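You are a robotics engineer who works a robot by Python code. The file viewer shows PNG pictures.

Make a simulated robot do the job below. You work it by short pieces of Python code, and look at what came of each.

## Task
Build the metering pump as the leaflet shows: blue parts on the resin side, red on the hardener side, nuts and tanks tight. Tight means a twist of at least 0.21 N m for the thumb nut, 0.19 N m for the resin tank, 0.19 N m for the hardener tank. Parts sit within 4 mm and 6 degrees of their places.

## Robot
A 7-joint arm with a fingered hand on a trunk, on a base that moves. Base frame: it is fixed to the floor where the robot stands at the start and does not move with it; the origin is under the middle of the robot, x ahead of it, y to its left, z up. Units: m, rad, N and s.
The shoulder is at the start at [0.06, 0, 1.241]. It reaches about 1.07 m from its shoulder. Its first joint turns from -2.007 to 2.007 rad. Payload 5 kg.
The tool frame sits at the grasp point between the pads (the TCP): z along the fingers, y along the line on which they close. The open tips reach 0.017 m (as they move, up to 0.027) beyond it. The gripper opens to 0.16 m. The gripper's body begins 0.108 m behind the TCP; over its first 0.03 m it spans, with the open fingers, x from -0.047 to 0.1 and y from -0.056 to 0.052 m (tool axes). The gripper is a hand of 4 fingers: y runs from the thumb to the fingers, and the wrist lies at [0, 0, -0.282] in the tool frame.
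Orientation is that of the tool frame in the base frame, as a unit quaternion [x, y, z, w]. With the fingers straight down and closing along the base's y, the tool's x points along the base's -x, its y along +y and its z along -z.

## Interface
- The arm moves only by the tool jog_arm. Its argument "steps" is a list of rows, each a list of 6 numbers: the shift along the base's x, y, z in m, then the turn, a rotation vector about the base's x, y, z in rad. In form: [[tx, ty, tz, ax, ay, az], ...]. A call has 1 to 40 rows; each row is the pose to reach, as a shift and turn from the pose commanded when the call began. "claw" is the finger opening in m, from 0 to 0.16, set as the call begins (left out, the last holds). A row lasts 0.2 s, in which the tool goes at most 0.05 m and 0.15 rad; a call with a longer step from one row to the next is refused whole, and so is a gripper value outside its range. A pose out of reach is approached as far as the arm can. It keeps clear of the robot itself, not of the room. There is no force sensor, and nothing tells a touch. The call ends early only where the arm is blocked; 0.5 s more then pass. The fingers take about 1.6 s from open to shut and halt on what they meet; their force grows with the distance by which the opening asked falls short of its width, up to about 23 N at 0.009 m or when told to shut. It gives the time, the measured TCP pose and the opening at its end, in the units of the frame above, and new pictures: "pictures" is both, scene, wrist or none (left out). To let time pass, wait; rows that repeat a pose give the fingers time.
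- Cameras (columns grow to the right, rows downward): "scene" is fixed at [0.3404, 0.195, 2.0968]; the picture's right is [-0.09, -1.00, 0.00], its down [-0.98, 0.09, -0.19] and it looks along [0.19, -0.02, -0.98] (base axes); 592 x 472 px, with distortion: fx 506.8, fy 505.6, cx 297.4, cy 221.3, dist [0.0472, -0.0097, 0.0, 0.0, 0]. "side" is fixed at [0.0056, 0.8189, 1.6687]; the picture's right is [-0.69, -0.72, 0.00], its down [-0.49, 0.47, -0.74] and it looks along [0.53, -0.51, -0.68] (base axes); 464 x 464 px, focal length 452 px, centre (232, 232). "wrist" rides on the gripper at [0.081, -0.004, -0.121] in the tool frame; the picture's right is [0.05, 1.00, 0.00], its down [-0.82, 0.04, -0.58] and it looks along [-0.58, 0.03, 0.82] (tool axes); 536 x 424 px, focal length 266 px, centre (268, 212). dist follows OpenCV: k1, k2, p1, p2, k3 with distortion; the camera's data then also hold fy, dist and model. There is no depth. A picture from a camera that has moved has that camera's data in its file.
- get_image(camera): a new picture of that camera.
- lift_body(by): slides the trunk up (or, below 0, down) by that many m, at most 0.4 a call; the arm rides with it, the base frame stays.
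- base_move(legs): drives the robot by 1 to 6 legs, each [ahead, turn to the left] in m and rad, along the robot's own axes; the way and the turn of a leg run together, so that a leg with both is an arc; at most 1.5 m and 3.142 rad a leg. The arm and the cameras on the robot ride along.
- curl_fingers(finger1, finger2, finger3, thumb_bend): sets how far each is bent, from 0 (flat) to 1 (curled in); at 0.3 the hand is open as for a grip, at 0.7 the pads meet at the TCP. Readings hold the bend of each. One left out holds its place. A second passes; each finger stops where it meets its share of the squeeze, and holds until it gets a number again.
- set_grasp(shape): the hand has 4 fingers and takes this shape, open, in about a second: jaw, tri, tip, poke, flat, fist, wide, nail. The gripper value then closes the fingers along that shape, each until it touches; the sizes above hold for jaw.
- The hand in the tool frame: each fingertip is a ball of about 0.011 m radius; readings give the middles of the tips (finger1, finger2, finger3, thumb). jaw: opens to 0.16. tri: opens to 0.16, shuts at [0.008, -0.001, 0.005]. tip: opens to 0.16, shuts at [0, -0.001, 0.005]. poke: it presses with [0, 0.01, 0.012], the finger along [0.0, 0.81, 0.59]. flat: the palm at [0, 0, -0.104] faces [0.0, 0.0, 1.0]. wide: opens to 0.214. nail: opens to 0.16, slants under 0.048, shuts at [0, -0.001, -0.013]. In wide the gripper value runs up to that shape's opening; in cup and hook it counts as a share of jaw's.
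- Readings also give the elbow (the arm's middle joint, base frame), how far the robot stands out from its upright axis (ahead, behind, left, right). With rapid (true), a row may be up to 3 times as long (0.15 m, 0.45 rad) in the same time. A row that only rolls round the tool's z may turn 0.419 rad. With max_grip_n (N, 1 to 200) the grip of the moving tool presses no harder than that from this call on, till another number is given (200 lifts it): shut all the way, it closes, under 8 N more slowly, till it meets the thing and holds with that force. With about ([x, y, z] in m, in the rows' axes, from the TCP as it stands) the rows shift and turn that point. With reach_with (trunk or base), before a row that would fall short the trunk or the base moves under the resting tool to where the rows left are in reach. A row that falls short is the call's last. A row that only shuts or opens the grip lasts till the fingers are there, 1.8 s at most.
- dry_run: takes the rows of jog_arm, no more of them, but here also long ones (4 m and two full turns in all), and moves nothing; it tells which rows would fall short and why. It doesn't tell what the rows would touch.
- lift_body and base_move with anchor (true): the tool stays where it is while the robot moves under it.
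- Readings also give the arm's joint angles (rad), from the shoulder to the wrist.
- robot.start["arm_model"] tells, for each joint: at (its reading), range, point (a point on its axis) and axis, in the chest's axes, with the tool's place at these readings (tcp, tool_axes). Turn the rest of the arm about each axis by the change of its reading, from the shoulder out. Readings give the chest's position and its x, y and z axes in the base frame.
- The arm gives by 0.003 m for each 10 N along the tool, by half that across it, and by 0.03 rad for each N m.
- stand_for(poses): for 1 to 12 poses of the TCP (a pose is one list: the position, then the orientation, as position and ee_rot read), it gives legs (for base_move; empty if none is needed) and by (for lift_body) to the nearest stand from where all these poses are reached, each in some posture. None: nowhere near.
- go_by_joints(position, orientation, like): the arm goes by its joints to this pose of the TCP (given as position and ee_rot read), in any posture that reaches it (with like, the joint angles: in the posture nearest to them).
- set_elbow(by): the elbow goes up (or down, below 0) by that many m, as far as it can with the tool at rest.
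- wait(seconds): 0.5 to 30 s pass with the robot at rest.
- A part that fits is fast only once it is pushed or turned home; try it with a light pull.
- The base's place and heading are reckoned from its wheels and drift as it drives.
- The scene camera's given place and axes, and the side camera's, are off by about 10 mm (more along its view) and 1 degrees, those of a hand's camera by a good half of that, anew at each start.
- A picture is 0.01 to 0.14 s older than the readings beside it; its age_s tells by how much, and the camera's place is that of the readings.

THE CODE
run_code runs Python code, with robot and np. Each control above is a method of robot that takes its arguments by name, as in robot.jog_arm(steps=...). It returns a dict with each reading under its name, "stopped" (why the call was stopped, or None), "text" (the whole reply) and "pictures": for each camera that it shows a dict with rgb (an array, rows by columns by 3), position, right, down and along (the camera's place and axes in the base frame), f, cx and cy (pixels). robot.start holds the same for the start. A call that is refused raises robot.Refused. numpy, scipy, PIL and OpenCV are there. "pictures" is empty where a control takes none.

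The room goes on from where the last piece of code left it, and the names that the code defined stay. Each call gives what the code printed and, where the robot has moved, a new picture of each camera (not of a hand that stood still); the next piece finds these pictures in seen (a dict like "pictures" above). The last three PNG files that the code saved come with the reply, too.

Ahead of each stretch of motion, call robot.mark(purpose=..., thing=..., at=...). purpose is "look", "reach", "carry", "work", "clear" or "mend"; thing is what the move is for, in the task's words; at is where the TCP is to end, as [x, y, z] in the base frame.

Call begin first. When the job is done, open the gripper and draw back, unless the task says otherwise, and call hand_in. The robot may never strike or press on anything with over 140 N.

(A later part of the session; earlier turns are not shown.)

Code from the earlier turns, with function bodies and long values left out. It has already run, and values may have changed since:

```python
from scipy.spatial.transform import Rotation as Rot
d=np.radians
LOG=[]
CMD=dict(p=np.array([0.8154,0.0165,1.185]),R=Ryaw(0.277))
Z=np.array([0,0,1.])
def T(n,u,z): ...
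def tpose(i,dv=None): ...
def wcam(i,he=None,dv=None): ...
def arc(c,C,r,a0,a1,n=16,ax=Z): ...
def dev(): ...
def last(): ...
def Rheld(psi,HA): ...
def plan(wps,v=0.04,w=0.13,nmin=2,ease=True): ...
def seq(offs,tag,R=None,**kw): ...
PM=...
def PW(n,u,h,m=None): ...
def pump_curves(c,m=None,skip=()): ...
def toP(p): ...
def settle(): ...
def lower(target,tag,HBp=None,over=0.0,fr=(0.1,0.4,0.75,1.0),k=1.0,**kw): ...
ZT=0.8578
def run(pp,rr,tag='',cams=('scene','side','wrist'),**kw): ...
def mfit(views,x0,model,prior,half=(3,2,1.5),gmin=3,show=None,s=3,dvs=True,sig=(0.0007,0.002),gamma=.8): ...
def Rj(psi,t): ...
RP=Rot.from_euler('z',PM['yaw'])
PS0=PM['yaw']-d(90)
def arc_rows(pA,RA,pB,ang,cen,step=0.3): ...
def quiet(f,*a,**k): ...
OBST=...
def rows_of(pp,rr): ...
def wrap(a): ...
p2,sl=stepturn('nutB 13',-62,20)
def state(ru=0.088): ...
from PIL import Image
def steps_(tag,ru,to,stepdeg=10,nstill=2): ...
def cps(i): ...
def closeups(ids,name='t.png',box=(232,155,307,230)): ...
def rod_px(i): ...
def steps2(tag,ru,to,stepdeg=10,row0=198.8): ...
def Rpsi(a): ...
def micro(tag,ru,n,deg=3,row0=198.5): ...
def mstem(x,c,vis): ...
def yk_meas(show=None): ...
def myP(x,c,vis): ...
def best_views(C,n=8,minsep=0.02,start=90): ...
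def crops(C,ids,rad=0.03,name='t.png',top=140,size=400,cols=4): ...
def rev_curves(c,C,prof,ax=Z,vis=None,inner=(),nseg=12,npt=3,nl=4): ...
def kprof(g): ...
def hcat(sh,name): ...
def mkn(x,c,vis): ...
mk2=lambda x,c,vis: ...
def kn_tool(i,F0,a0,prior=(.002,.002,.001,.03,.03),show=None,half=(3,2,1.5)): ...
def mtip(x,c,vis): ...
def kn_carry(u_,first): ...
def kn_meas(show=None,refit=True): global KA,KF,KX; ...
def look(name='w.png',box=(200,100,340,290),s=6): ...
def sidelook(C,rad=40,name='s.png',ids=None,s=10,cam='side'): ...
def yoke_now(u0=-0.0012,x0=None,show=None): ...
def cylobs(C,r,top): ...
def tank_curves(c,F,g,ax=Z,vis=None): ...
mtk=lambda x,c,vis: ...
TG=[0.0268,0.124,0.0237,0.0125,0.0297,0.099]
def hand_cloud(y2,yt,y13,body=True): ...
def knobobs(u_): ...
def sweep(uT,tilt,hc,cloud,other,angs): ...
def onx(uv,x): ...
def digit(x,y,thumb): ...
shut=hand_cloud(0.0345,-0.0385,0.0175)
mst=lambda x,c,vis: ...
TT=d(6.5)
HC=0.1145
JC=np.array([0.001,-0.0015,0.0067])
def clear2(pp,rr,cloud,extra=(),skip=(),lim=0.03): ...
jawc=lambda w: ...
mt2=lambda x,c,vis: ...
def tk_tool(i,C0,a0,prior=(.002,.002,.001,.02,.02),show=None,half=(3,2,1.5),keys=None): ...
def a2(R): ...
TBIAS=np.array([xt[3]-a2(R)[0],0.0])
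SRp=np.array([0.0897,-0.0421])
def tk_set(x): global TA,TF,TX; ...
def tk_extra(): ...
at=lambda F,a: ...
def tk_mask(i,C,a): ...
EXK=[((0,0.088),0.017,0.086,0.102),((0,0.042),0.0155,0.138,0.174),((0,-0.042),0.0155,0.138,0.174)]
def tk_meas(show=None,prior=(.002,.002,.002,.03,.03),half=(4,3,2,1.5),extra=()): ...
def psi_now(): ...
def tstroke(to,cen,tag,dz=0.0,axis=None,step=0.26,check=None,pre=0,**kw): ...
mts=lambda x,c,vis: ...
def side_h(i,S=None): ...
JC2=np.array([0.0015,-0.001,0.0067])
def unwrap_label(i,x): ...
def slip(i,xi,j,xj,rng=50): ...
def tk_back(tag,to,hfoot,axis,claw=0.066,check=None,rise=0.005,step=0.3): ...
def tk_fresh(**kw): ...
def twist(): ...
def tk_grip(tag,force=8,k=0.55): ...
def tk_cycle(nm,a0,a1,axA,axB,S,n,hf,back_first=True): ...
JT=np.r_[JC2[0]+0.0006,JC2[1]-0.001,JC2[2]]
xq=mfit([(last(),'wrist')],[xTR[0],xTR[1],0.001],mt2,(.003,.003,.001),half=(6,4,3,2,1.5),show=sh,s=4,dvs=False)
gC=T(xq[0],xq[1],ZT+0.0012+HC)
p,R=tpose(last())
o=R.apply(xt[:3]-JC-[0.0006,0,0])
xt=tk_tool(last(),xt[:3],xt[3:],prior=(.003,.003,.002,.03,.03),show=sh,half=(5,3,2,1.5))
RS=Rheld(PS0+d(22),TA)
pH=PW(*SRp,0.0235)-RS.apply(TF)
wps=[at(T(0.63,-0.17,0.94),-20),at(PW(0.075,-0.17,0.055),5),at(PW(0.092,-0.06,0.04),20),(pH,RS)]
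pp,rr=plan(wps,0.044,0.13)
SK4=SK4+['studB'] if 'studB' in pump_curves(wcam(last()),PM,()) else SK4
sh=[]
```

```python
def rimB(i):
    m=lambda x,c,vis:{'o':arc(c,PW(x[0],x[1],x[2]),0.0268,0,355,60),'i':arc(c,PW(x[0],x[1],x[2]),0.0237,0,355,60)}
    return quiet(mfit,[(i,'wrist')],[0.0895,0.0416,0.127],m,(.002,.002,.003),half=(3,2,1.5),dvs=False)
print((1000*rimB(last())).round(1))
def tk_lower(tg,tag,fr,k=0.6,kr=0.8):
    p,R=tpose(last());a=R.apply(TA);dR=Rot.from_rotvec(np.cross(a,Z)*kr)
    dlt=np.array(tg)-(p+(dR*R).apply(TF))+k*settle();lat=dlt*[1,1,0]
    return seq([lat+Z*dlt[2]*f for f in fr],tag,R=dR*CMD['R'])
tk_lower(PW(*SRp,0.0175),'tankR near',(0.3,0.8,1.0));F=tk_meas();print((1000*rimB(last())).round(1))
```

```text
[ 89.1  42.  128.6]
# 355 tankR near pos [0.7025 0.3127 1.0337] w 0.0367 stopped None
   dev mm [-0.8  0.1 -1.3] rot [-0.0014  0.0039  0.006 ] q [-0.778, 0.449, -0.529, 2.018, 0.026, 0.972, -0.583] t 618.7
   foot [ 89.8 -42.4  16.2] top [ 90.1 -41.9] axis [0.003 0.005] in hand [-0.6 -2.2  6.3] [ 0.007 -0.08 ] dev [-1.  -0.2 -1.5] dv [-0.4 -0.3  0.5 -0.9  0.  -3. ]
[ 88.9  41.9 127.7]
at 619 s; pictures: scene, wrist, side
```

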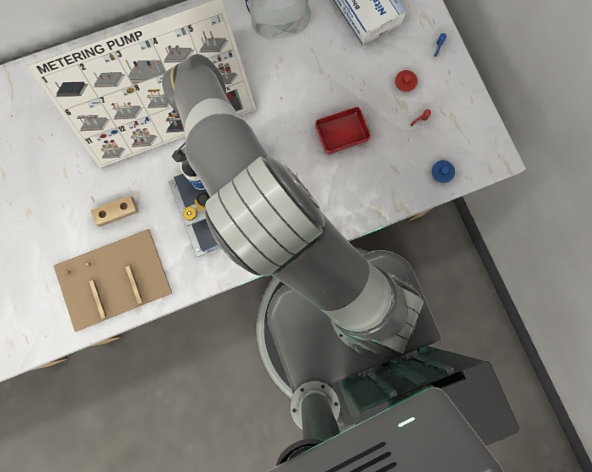

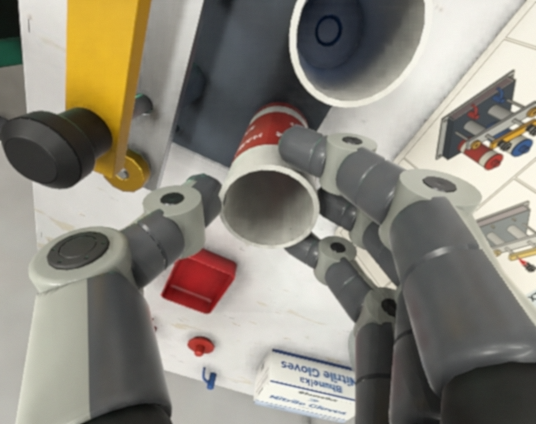

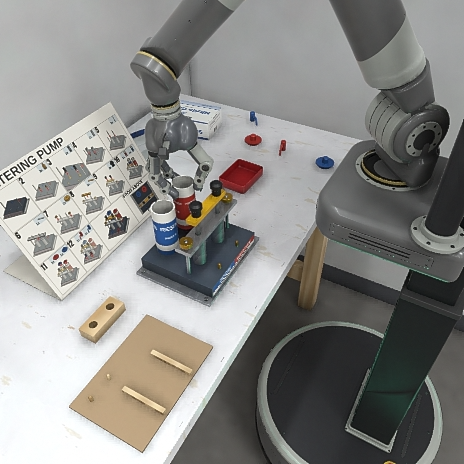

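```python
tk_lower(PW(*(SRp+[-0.0003,0]),0.0078),'tankR on',(0.15,0.45,0.75,1.0),kr=0.4);F=tk_meas()
TC=TX[:3].copy();Ra=CMD['R'];A_=CMD['p']+Ra.apply(TC);print(toP(A_))
pp,rr=arc_rows(A_,Ra,A_-Z*0.001,d(-118-psi_now()),TC,0.2);clear2(np.array(pp),Rot.concatenate(rr),shut,lim=0.02,skip=('stR',))
```

```text
# 356 tankR on pos [0.702  0.3139 1.0277] w 0.0369 stopped None
   dev mm [-0.6  1.6  1.4] rot [-0.0017  0.0035  0.0042] q [-0.771, 0.463, -0.52, 2.021, 0.04, 0.956, -0.585] t 619.7
   foot [ 88.9 -40.3  11. ] top [ 88.8 -40.2] axis [-0.001  0.001] in hand [-0.1 -2.6  5.7] [ 0.007 -0.085] dev [-1.5  1.1  1.4] dv [-0.9  0.1 -0.1 -0.7  0.6 -3.6]
[ 0.0899 -0.0417  0.1241]
  clearance knR 9 mm at row 0/14 [0.016, -0.077, -0.042]
  clearance tankB 7 mm at row 10/14 [0.0, -0.042, -0.003]
  clearance yoke 18 mm at row 13/14 [-0.041, 0.047, -0.01]
at 620 s; pictures: scene, wrist, side
```

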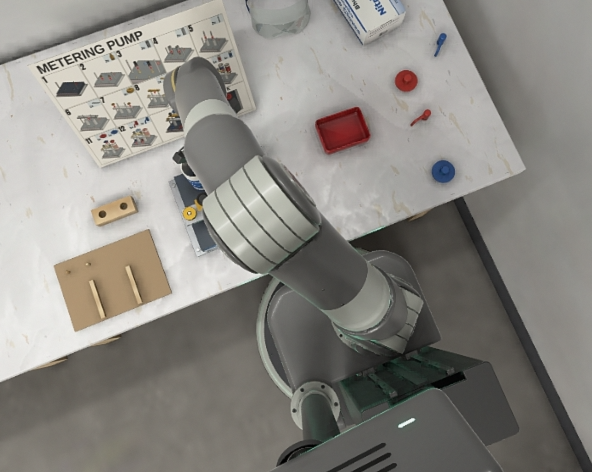

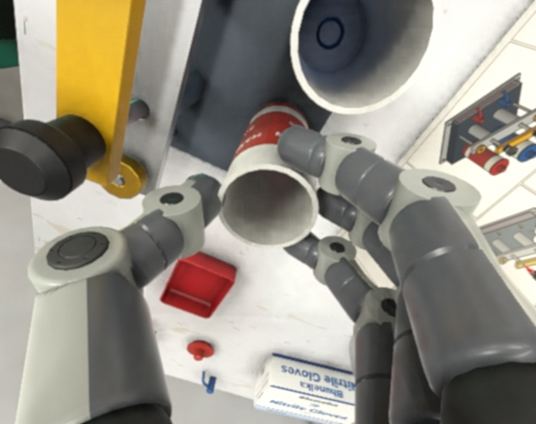

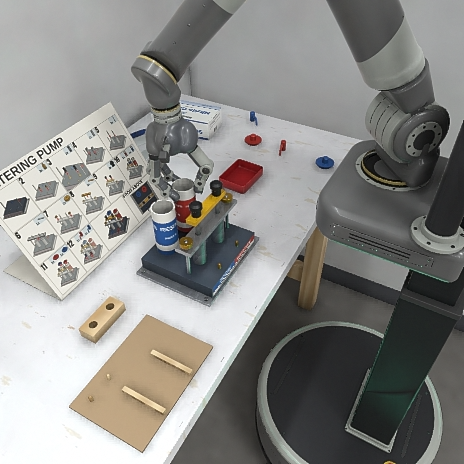

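```python
robot.mark(purpose='work',thing='red hardener tank: screw it on',at=[float(v) for v in PW(*SRp,0.121)])
ig,xg=last(),TX.copy()
AXT2=PW(0.0897,-0.0426,0.12)
pp,rr=arc_rows(A_,Ra,A_-Z*0.001,d(-118-psi_now()),TC,0.2);pp=np.array(pp);sft=(AXT2-A_)*[1,1,0];pp=pp+np.minimum(1,np.arange(1,len(pp)+1)/2)[:,None]*sft
run(pp,Rot.concatenate(rr),'tankR turn1',rapid=True);F=tk_meas();print(slip(ig,xg,last(),TX),twist(),np.array(LOG[-1]['r']['fingertips'])[:,1])
mts=lambda x,c,vis:{k:v for k,v in tank_curves(c,PW(*x[:3]),TG).items() if k in(('h1','h2','h3','l','r') if x[1]>0 else ('h3','ri','l'))}
print([round(1000*side_h(j,SRp),1) for j in (355,356,357)])
sidelook(PW(0.09,-0.02,0.09),rad=50,s=8,ids=[last()-1,last()])
```

```text
# 357 tankR turn1 pos [0.7019 0.3065 1.025 ] w 0.0368 stopped None
   dev mm [ 2.   0.  -0.3] rot [-0.002   0.0016  0.0028] q [-1.223, 0.634, -1.129, 2.154, 0.621, 1.0, 1.306] t 622.8
   foot [ 90.6 -42.3   9.7] top [ 90.8 -42.4] axis [ 0.001 -0.001] in hand [-0.2 -3.2  5.8] [ 0.006 -0.076] dev [ 1.  -0.2  1.2] dv [-0.5 -0.1  1.   0.   0.1  3.1]
(np.float64(0.9421445160522836), 0.0) 5.8003714082266455 [ 0.011   0.0333  0.0171 -0.0391]
[np.float64(15.5), np.float64(7.3), np.float64(6.4)]
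at 623 s; pictures: scene, wrist, side, s.png
```

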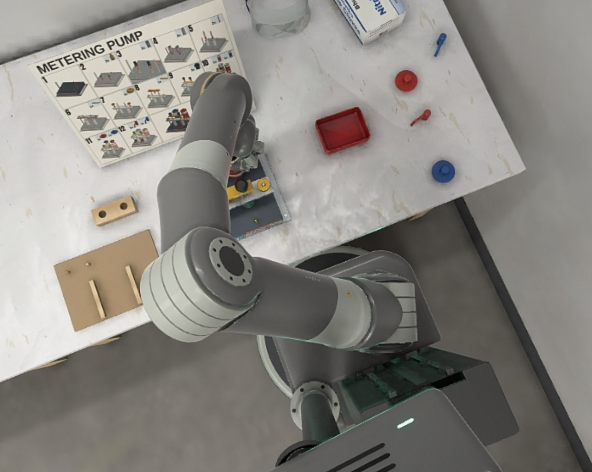

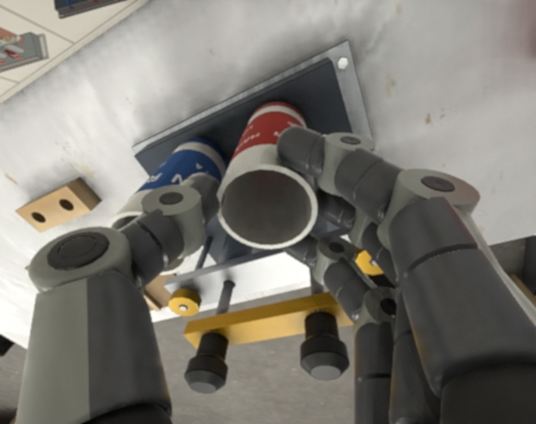

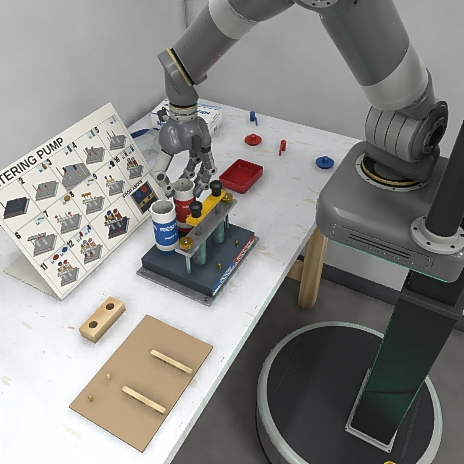

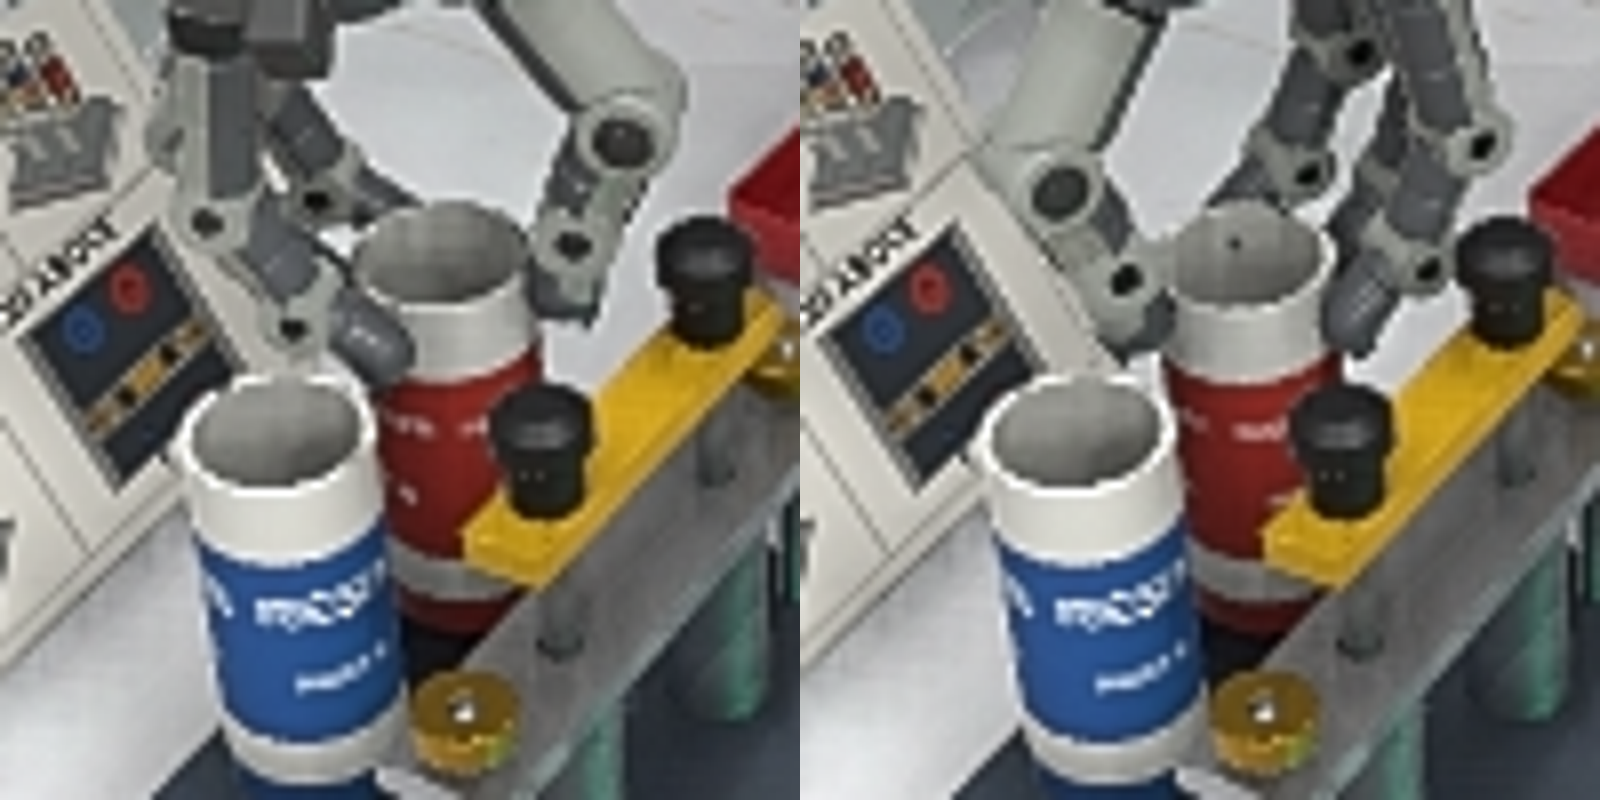

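```python
def tk_back(tag,to,hfoot,axis,claw=0.065,check=None,rise=0.016,step=0.3,dry=False):
    Ra=CMD['R'];A_=CMD['p']+Ra.apply(JC2);B_=np.r_[axis[:2],PW(0,0,hfoot+HC)[2]+0.0008];a0=psi_now();n=max(3,int(np.ceil(abs(d(to-a0))/step))+1)
    vel=np.ones(n);vel[0]=0.45;vel[-1]=0.35;f=np.cumsum(vel)/vel.sum();fix=(Ra.inv()*Rj(PS0+d(a0),TT)).as_rotvec()
    rr=[Ra]*3+[Rot.from_euler('z',d(to-a0)*t)*Ra*Rot.from_rotvec(fix*min(1,3*t)) for t in f]
    up_=np.r_[0,0,0.45,np.interp(f,[0,0.1,0.45,0.95,1],[0.45,1,1,0.15,0])];f=np.r_[0,0,0,f]
    pp=np.array([A_*(1-min(1,3*t))+B_*min(1,3*t)+Z*rise*h_-r.apply(JC2) for r,t,h_ in zip(rr,f,up_)]);rr=Rot.concatenate(rr)
    if check is not None:
        for j in range(1,len(pp)): print(j,'%.0f'%(a0+(to-a0)*f[j]),end=' ');clear2(pp[j:j+1],rr[j:j+1],check,lim=0.009,skip=('stB','stR'))
    if not dry: return quiet(run,pp,rr,tag,rapid=True,claw=claw)
AXa=PW(0.0895,-0.0427,0.12);AXb=PW(0.0891,-0.0422,0.12)
tk_back('tankR back',21,0.0092,AXa,check=jawc(0.066),dry=True)
print('at the last stroke');sweep(-0.0423,TT,HC+0.004,jawc(0.066),True,[15,18,21,24,27,30]);sweep(-0.0423,TT,HC+0.004,jawc(0.066),True,[-110,-114,-118,-122,-126]);sweep(-0.0423,TT,HC+0.004,shut,True,range(-126,31,12))
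```

```text
1 -118 2 -118 3 -111 4 -95   clearance tankB 8 mm at row 0/1 [-0.004, -0.048, 0.016]
5 -79   clearance tankB 9 mm at row 0/1 [0.004, -0.048, 0.016]
6 -64 7 -48 8 -32 9 -16 10 -0 11 15 12 21 at the last stroke
15:8 18:9 21:11 24:12 27:9 30:7
-110:6 -114:8 -118:10 -122:12 -126:8
-126:14 -114:12 -102:8 -90:7 -78:9 -66:14 -54:19 -42:26 -30:16 -18:8 -6:9 6:9 18:9 30:6
at 623 s; pictures: none, as the robot has not moved
```

```python
hf,ok=tk_cycle('tankR',23,-119,AXa,AXb,SRp,3,0.0094)
sidelook(PW(0.09,-0.02,0.09),rad=50,s=8,ids=[357,last()])
```

```text
foot [ 88.7 -41.1   8.5] top [ 88.5 -41.1] axis [-0.002 -0.   ] in hand [ 4.2 -0.7  8.7] [ 0.012 -0.116] dev [ 0.3 -1.   0.4] dv [-0.1  0.5  0.5 -0.1 -0.6 -3.5]
   foot [ 88.6 -41.3   8.8] top [ 88.3 -41.3] axis [-0.002  0.   ] in hand [ 2.4 -1.7  7.3] [ 0.012 -0.115] dev [ 0.3 -0.6 -0.1] dv [-0.5 -0.1  0.5 -0.5  0.1 -2.4]
   tips [ 0.0199  0.0343  0.0179 -0.039 ] twist -1.8
   foot [ 90.5 -42.5   8.9] top [ 90.7 -42.4] axis [0.001 0.001] in hand [ 2.3 -1.6  7. ] [ 0.011 -0.116] dev [0.7 0.4 0.5] dv [-0.1  0.5  1.  -0.5  0.4 -0.2]
stroke: slip [0.94 2.5 ] twist 1.9 side h 5.5 tips [ 0.0186  0.0333  0.0157 -0.0374] t 631.3
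   foot [ 89.  -40.8   9. ] top [ 88.6 -40.6] axis [-0.003  0.001] in hand [ 3.3 -1.2  7.4] [ 0.009 -0.116] dev [-0.1  0.6  0.1] dv [-0.8  0.3  0.8  0.  -0.2 -2.7]
   foot [ 88.6 -41.2   7.7] top [ 88.3 -41.1] axis [-0.002  0.001] in hand [ 1.8 -1.6  6.8] [ 0.01  -0.115] dev [-0.4  0.5 -1. ] dv [-0.2  0.1  0.2 -0.7  0.1 -3. ]
   tips [ 0.0204  0.0359  0.0178 -0.0389] twist -2.9
   foot [ 88.8 -40.2   8.1] top [ 90.7 -42.1] axis [ 0.016 -0.016] in hand [ 3.2 -1.9  7.7] [ 0.027 -0.105] dev [-0.3  0.6  0.9] dv [-0.1 -0.1  0.6 -0.7 -0.1  0.7]
stroke: slip [ 0.77 13.  ] twist -4.7 side h 5.0 tips [ 0.0192  0.0344  0.0104 -0.0389] t 639.8
   foot [ 89.  -40.5   8.5] top [ 88.7 -40.3] axis [-0.003  0.002] in hand [ 3.2 -2.4  8.1] [ 0.01  -0.119] dev [0.8 1.7 0.8] dv [-0.4  0.5  0.5 -0.  -0.4 -3. ]
   foot [ 88.3 -41.5   7. ] top [ 88.1 -41.2] axis [-0.001  0.002] in hand [ 3.2 -1.6  6.8] [ 0.011 -0.117] dev [ 0.8 -0.4 -1. ] dv [-0.6  0.1  0.2 -0.6  0.3 -2.9]
   tips [ 0.0186  0.0362  0.0183 -0.0412] twist -2.7
   foot [ 90.5 -42.5   7.7] top [ 90.8 -42.4] axis [0.003 0.001] in hand [ 3.3 -1.5  6.8] [ 0.009 -0.115] dev [0.  0.7 0.5] dv [-0.2  0.3  1.9  0.1  0.2  0.8]
stroke: slip [0.92 9.5 ] twist 0.1 side h 4.3 tips [ 0.0193  0.0343  0.0136 -0.0391] t 648.2
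at 648 s; pictures: scene, wrist, side, s.png
```

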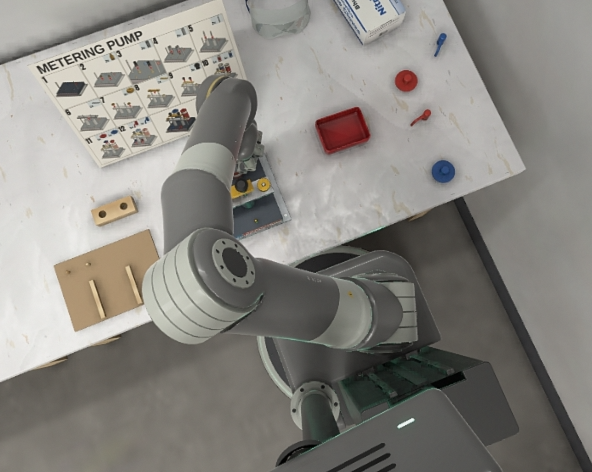

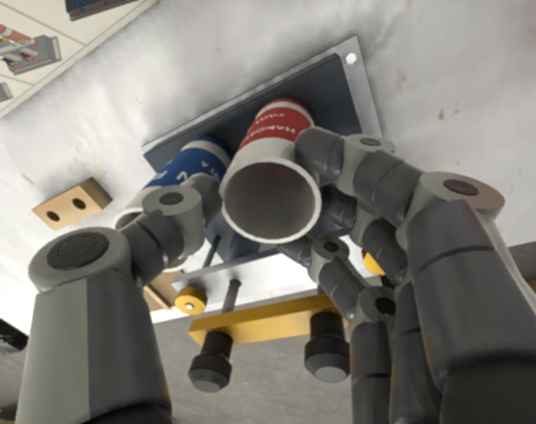

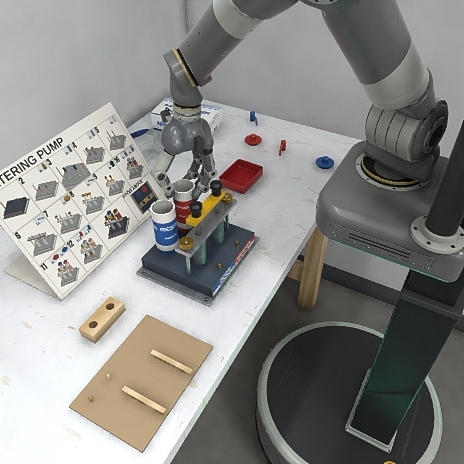

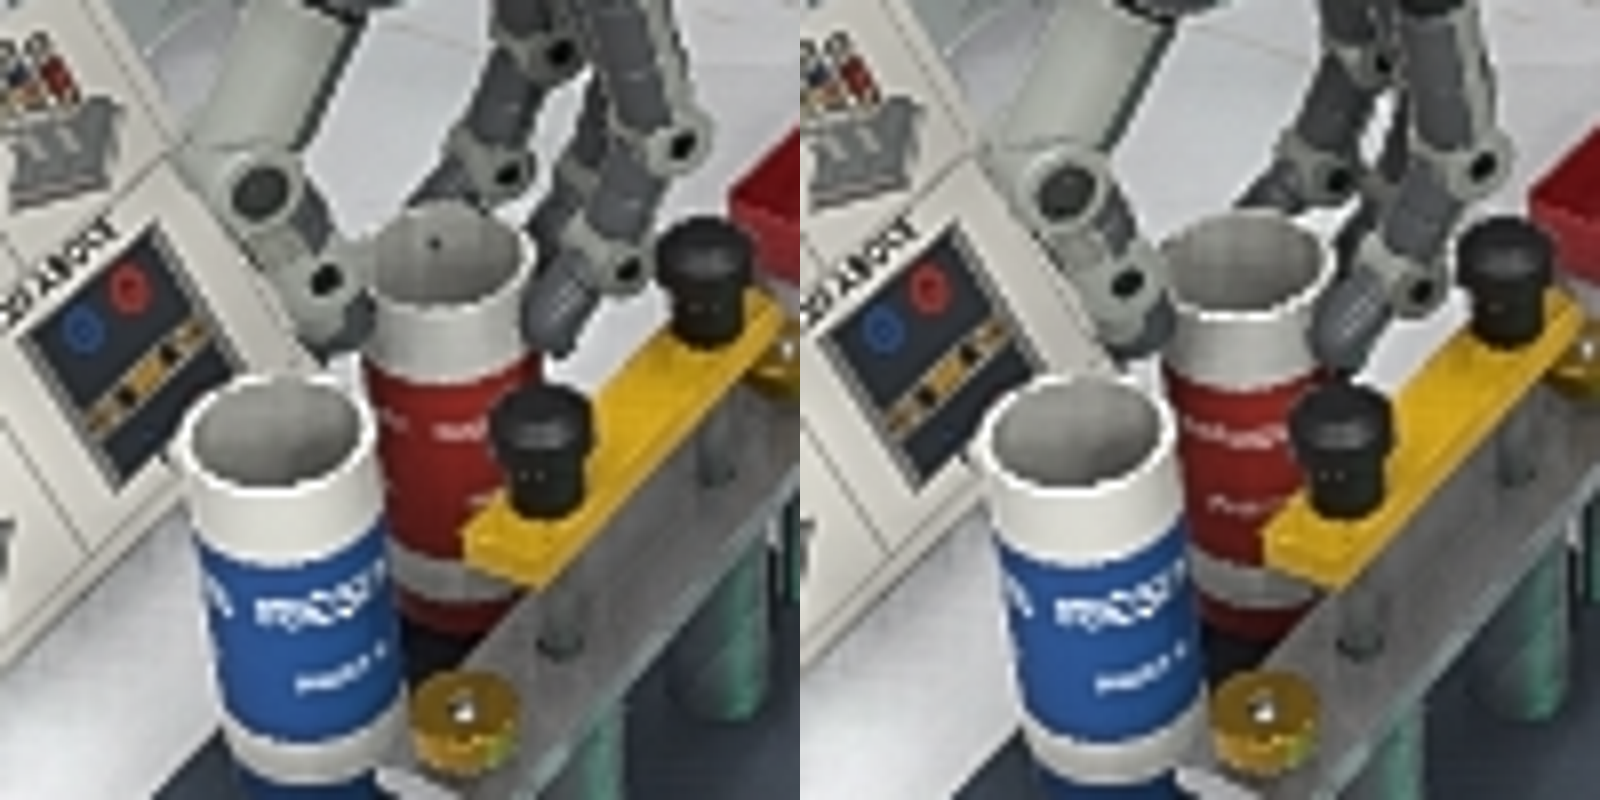

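```python
def tk_cycle(nm,a0,a1,axA,axB,S,n,hf):
    hs0=side_h(last(),S)
    for k in range(n):
        tk_back(nm+' back',a0,hf,axA);quiet(tk_fresh)
        ig,xg=quiet(tk_grip,nm+' grip')
        quiet(tstroke,a1,np.r_[JC2[0]+0.0006,JC2[1]-0.0006,JC2[2]],nm+' turn',dz=-0.002*(a0-a1)/360,axis=axB,step=0.26);F=tk_meas();sl=slip(ig,xg,last(),TX)
        hs=side_h(last(),S);hf=hf-0.002*(a0-a1)/360
        print('stroke: slip',np.round(sl,2),'twist %.1f'%twist(),'side h %.1f'%(1000*hs),'tips',np.array(LOG[-1]['r']['fingertips'])[:,1],'t',LOG[-1]['r']['clock'])
        if abs(sl[1])>20 or sl[0]<0.6 or twist()>7 or np.linalg.norm(dev())>0.005: print('stop');return hf,False
    return hf,True
hf,ok=tk_cycle('tankR',23,-119,AXa+RP.apply([0,0.0006,0]),AXb,SRp,4,0.0068)
sidelook(PW(0.09,-0.02,0.09),rad=50,s=8,ids=[357,last()])
```

```text
foot [ 90.4 -42.6   6.7] top [ 90.5 -42.5] axis [0.001 0.001] in hand [ 0.6 -2.2  6. ] [ 0.006 -0.114] dev [ 2.8 -0.7 -0.1] dv [ 0.3 -0.6  1.7 -1.1  0.1  0.6]
stroke: slip [ 0.91 11.  ] twist 0.5 side h 3.4 tips [ 0.0119  0.0326  0.0165 -0.0372] t 656.5
   foot [ 90.5 -42.4   6.1] top [ 90.7 -42.6] axis [ 0.002 -0.002] in hand [ 3.3 -1.9  5.9] [ 0.008 -0.112] dev [ 0.4  0.1 -0.1] dv [-0.2 -0.1  1.  -0.8 -0.1  0.7]
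stroke: slip [ 0.9 13.5] twist -1.8 side h 2.7 tips [ 0.0192  0.0335  0.0111 -0.0383] t 665.0
   foot [ 90.6 -42.4   5.6] top [ 90.9 -42.4] axis [ 0.003 -0.001] in hand [ 2.8 -1.4  5.2] [ 0.008 -0.113] dev [ 1.2  0.8 -0.3] dv [-0.2 -0.9  0.8 -1.2 -0.3  0.7]
stroke: slip [0.92 0.5 ] twist 1.6 side h 2.0 tips [ 0.0181  0.0354  0.0131 -0.0381] t 674.3
   foot [ 90.6 -42.4   4.8] top [ 90.8 -42.5] axis [ 0.001 -0.001] in hand [ 1.7 -1.5  6.4] [ 0.011 -0.11 ] dev [2.1 0.3 0.8] dv [-0.2  0.4  0.7 -0.8 -0.   0.8]
stroke: slip [ 0.88 19.5 ] twist 3.4 side h 1.2 tips [ 0.0146  0.0343  0.0147 -0.0382] t 682.7
at 683 s; pictures: scene, wrist, side, s.png
```

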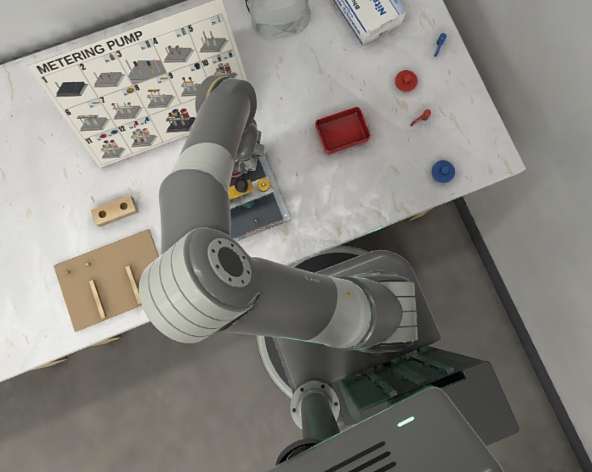

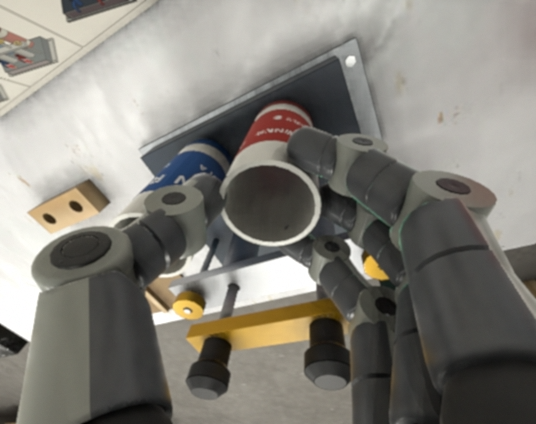

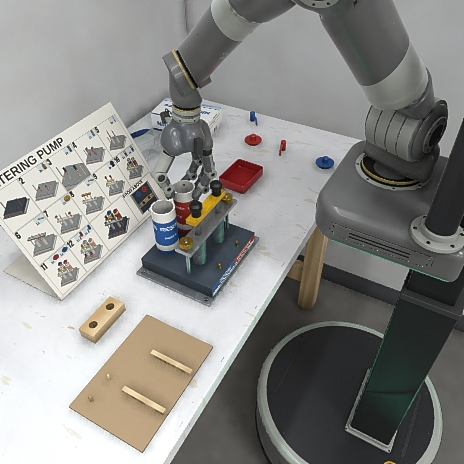

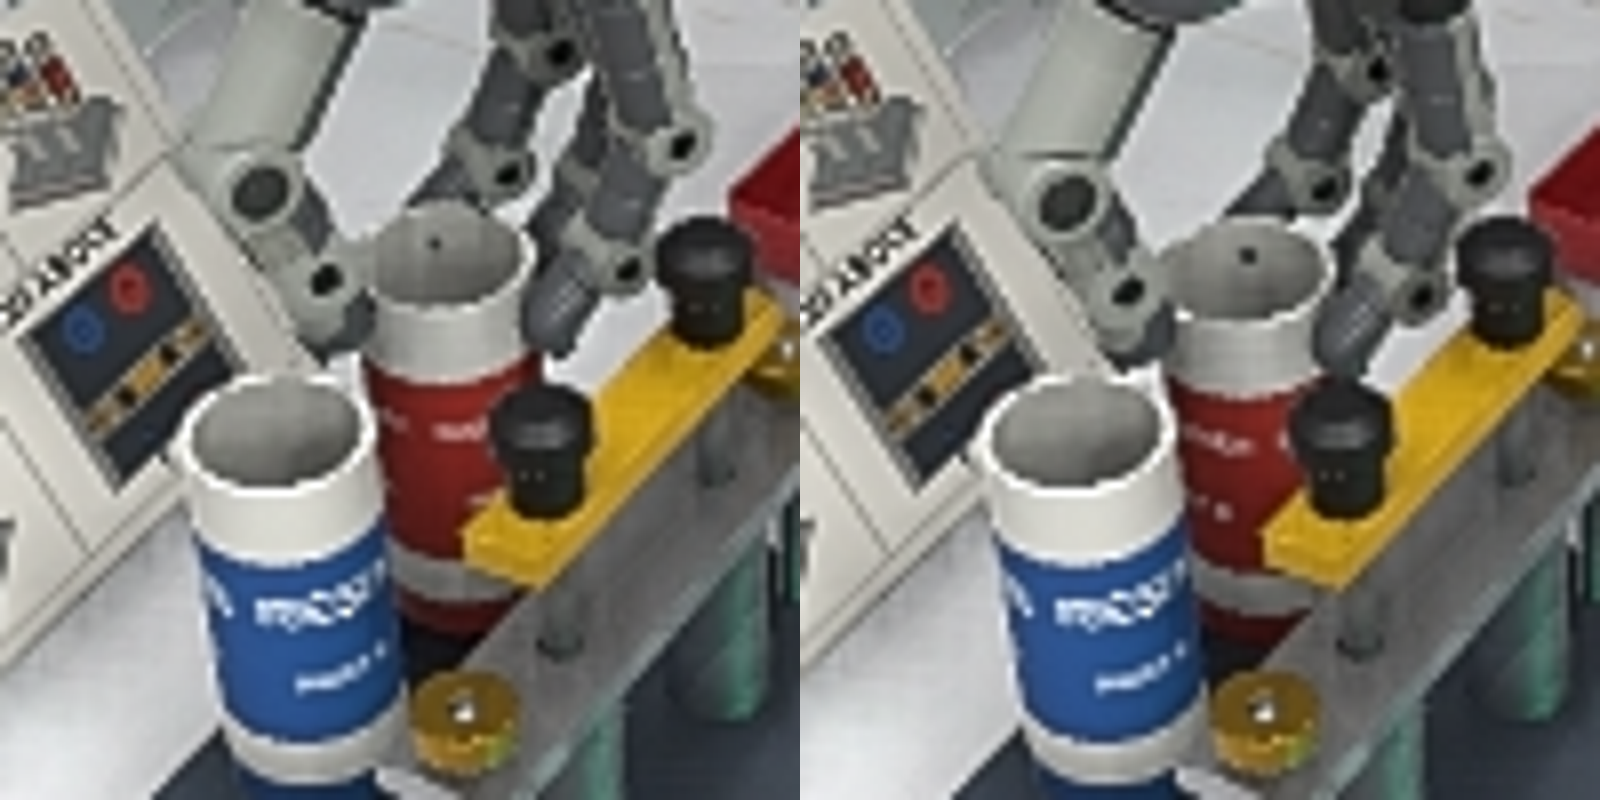

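```python
i0,x0_=last(),TX.copy()
quiet(tstroke,psi_now()-3.5,JT,'tankR tighten',step=0.02,pre=3,max_grip_n=14);tk_meas();print('twist %.1f'%twist(),'slip',slip(i0,x0_,last(),TX),np.array(LOG[-1]['r']['fingertips'])[:,1])
```

```text
foot [ 90.6 -42.5   4.7] top [ 90.7 -42.4] axis [0.001 0.001] in hand [ 1.7 -1.6  6.6] [ 0.011 -0.113] dev [2.  0.2 1. ] dv [-0.3 -0.2  1.1 -0.3 -0.5  0.6]
twist 9.2 slip (np.float64(0.989683079801322), 0.5) [ 0.0152  0.0334  0.0133 -0.0364]
at 685 s; pictures: scene, wrist, side
```

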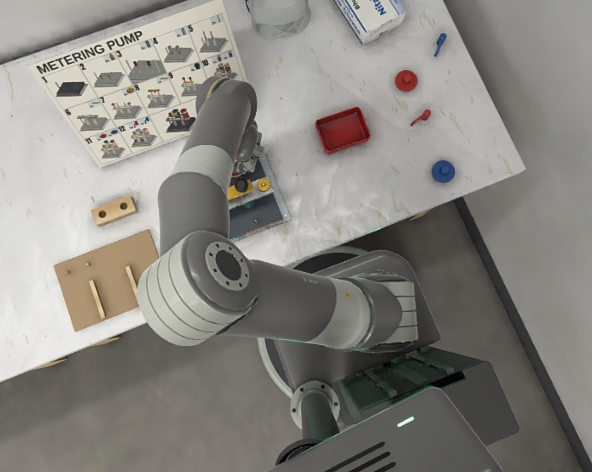

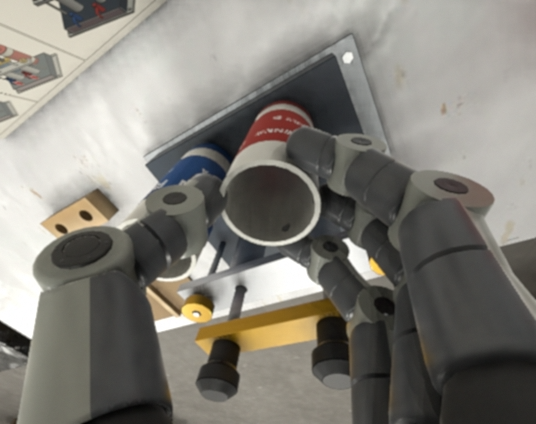

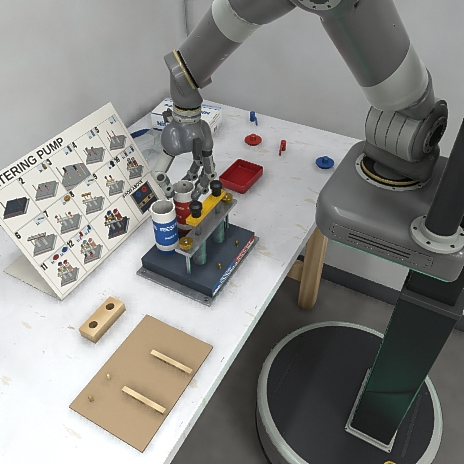

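```python
tk_back('tankR back',-45,0.0042,AXb,check=jawc(0.066));quiet(tk_fresh)
ig,xg=tk_grip('tankR grip',force=14)
for k in range(5):
    i0,x0_=last(),TX.copy()
    quiet(tstroke,psi_now()-(12 if k==0 or sl[1]<2 else 4),JT,'tankR tighten',step=0.06);tk_meas();sl=slip(i0,x0_,last(),TX);print('psi %.0f twist %.1f'%(psi_now(),twist()),'slip',sl,np.array(LOG[-1]['r']['fingertips'])[:,1],'side %.1f'%(1000*side_h(last(),SRp)))
    if twist()>15 and sl[1]>2: break
```

```text
1 -122 2 -122 3 -115 4 -99   clearance tankB 5 mm at row 0/1 [-0.004, -0.048, 0.016]
5 -83   clearance tankB 5 mm at row 0/1 [0.004, -0.048, 0.016]
6 -67 7 -51 8 -45    foot [ 90.4 -40.9   5.5] top [ 90.3 -40.8] axis [-0.001  0.001] in hand [ 1.8 -1.4  8.2] [ 0.007 -0.113] dev [1.  0.5 2.7] dv [-0.   0.5  0.5 -0.3 -0.2 -0.3]
   tips [ 0.019   0.0349  0.019  -0.0403] twist -2.0
   foot [ 90.4 -41.    5.1] top [ 90.4 -40.8] axis [0.    0.001] in hand [ 0.2 -1.9  7.2] [ 0.011 -0.11 ] dev [2.5 1.4 1.3] dv [ 0.4  0.1  1.  -0.3 -0.5  0.3]
psi -57 twist 11.6 slip (np.float64(0.891351928892369), 10.0) [ 0.0111  0.0339  0.0155 -0.0381] side 1.0
   foot [ 90.3 -41.3   4.8] top [ 90.5 -41.4] axis [ 0.002 -0.001] in hand [ 0.3 -1.8  7.2] [ 0.012 -0.113] dev [2.7 0.8 1.1] dv [ 0.5  0.4  0.6 -0.  -1.   0.5]
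psi -61 twist 16.3 slip (np.float64(0.9644838636449649), 0.5) [ 0.0111  0.0339  0.0155 -0.0381] side 0.6
   foot [ 90.5 -41.8   4.3] top [ 90.3 -41.3] axis [-0.002  0.005] in hand [-1.  -1.2  7. ] [ 0.012 -0.111] dev [3.5 2.  0.4] dv [ 0.  -0.3  0.9 -0.9 -0.4  0.9]
psi -73 twist 25.3 slip (np.float64(0.906577969087836), 8.0) [ 0.0088  0.0336  0.0185 -0.0381] side 0.6
at 693 s; pictures: scene, wrist, side
```

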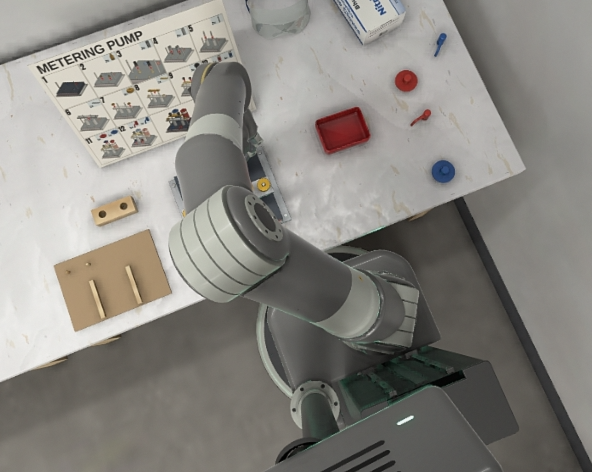

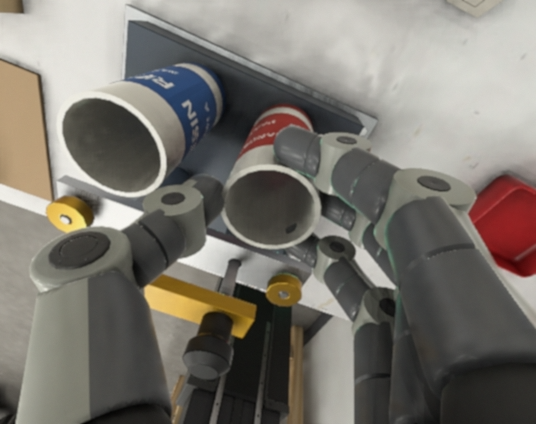

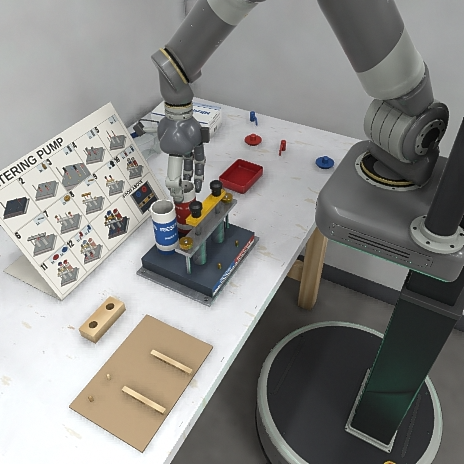

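```python
LR=T(0.828,-0.397,0.872);LB=T(0.570,-0.383,0.872);SR_=T(0.722,-0.403,0.874);SB_=T(0.897,-0.524,0.874)
for nm,C in (('lidR',LR),('lidB',LB),('spoR',SR_),('spoB',SB_)):
    vs=best_views(C,4,0.04,start=0);print(nm,vs);crops(C,[v[0] for v in vs],0.042,'v%s.png'%nm,top=230,size=400)
Image.fromarray(np.vstack([np.array(Image.open('v%s.png'%n)) for n in ('lidR','lidB','spoR','spoB')])).save('t.png')
a=LOG[-1]['pics']['side']['rgb'][100:180,235:345];Image.fromarray(a).resize((1320,960),Image.BICUBIC).save('s.png')
a=LOG[-1]['pics']['scene']['rgb'][20:200,380:480];Image.fromarray(a).resize((700,1260),Image.BICUBIC).save('s2.png')
```

```text
lidR [(52, np.float64(0.363)), (302, np.float64(0.437)), (1, np.float64(0.48)), (277, np.float64(0.603))]
lidB [(43, np.float64(0.359)), (41, np.float64(0.38)), (0, np.float64(0.483)), (52, np.float64(0.511))]
spoR [(43, np.float64(0.388)), (41, np.float64(0.41)), (52, np.float64(0.418)), (302, np.float64(0.43))]
spoB [(1, np.float64(0.558)), (0, np.float64(0.717)), (277, np.float64(0.736)), (269, np.float64(0.739))]
at 693 s; pictures: t.png, s.png, s2.png
```

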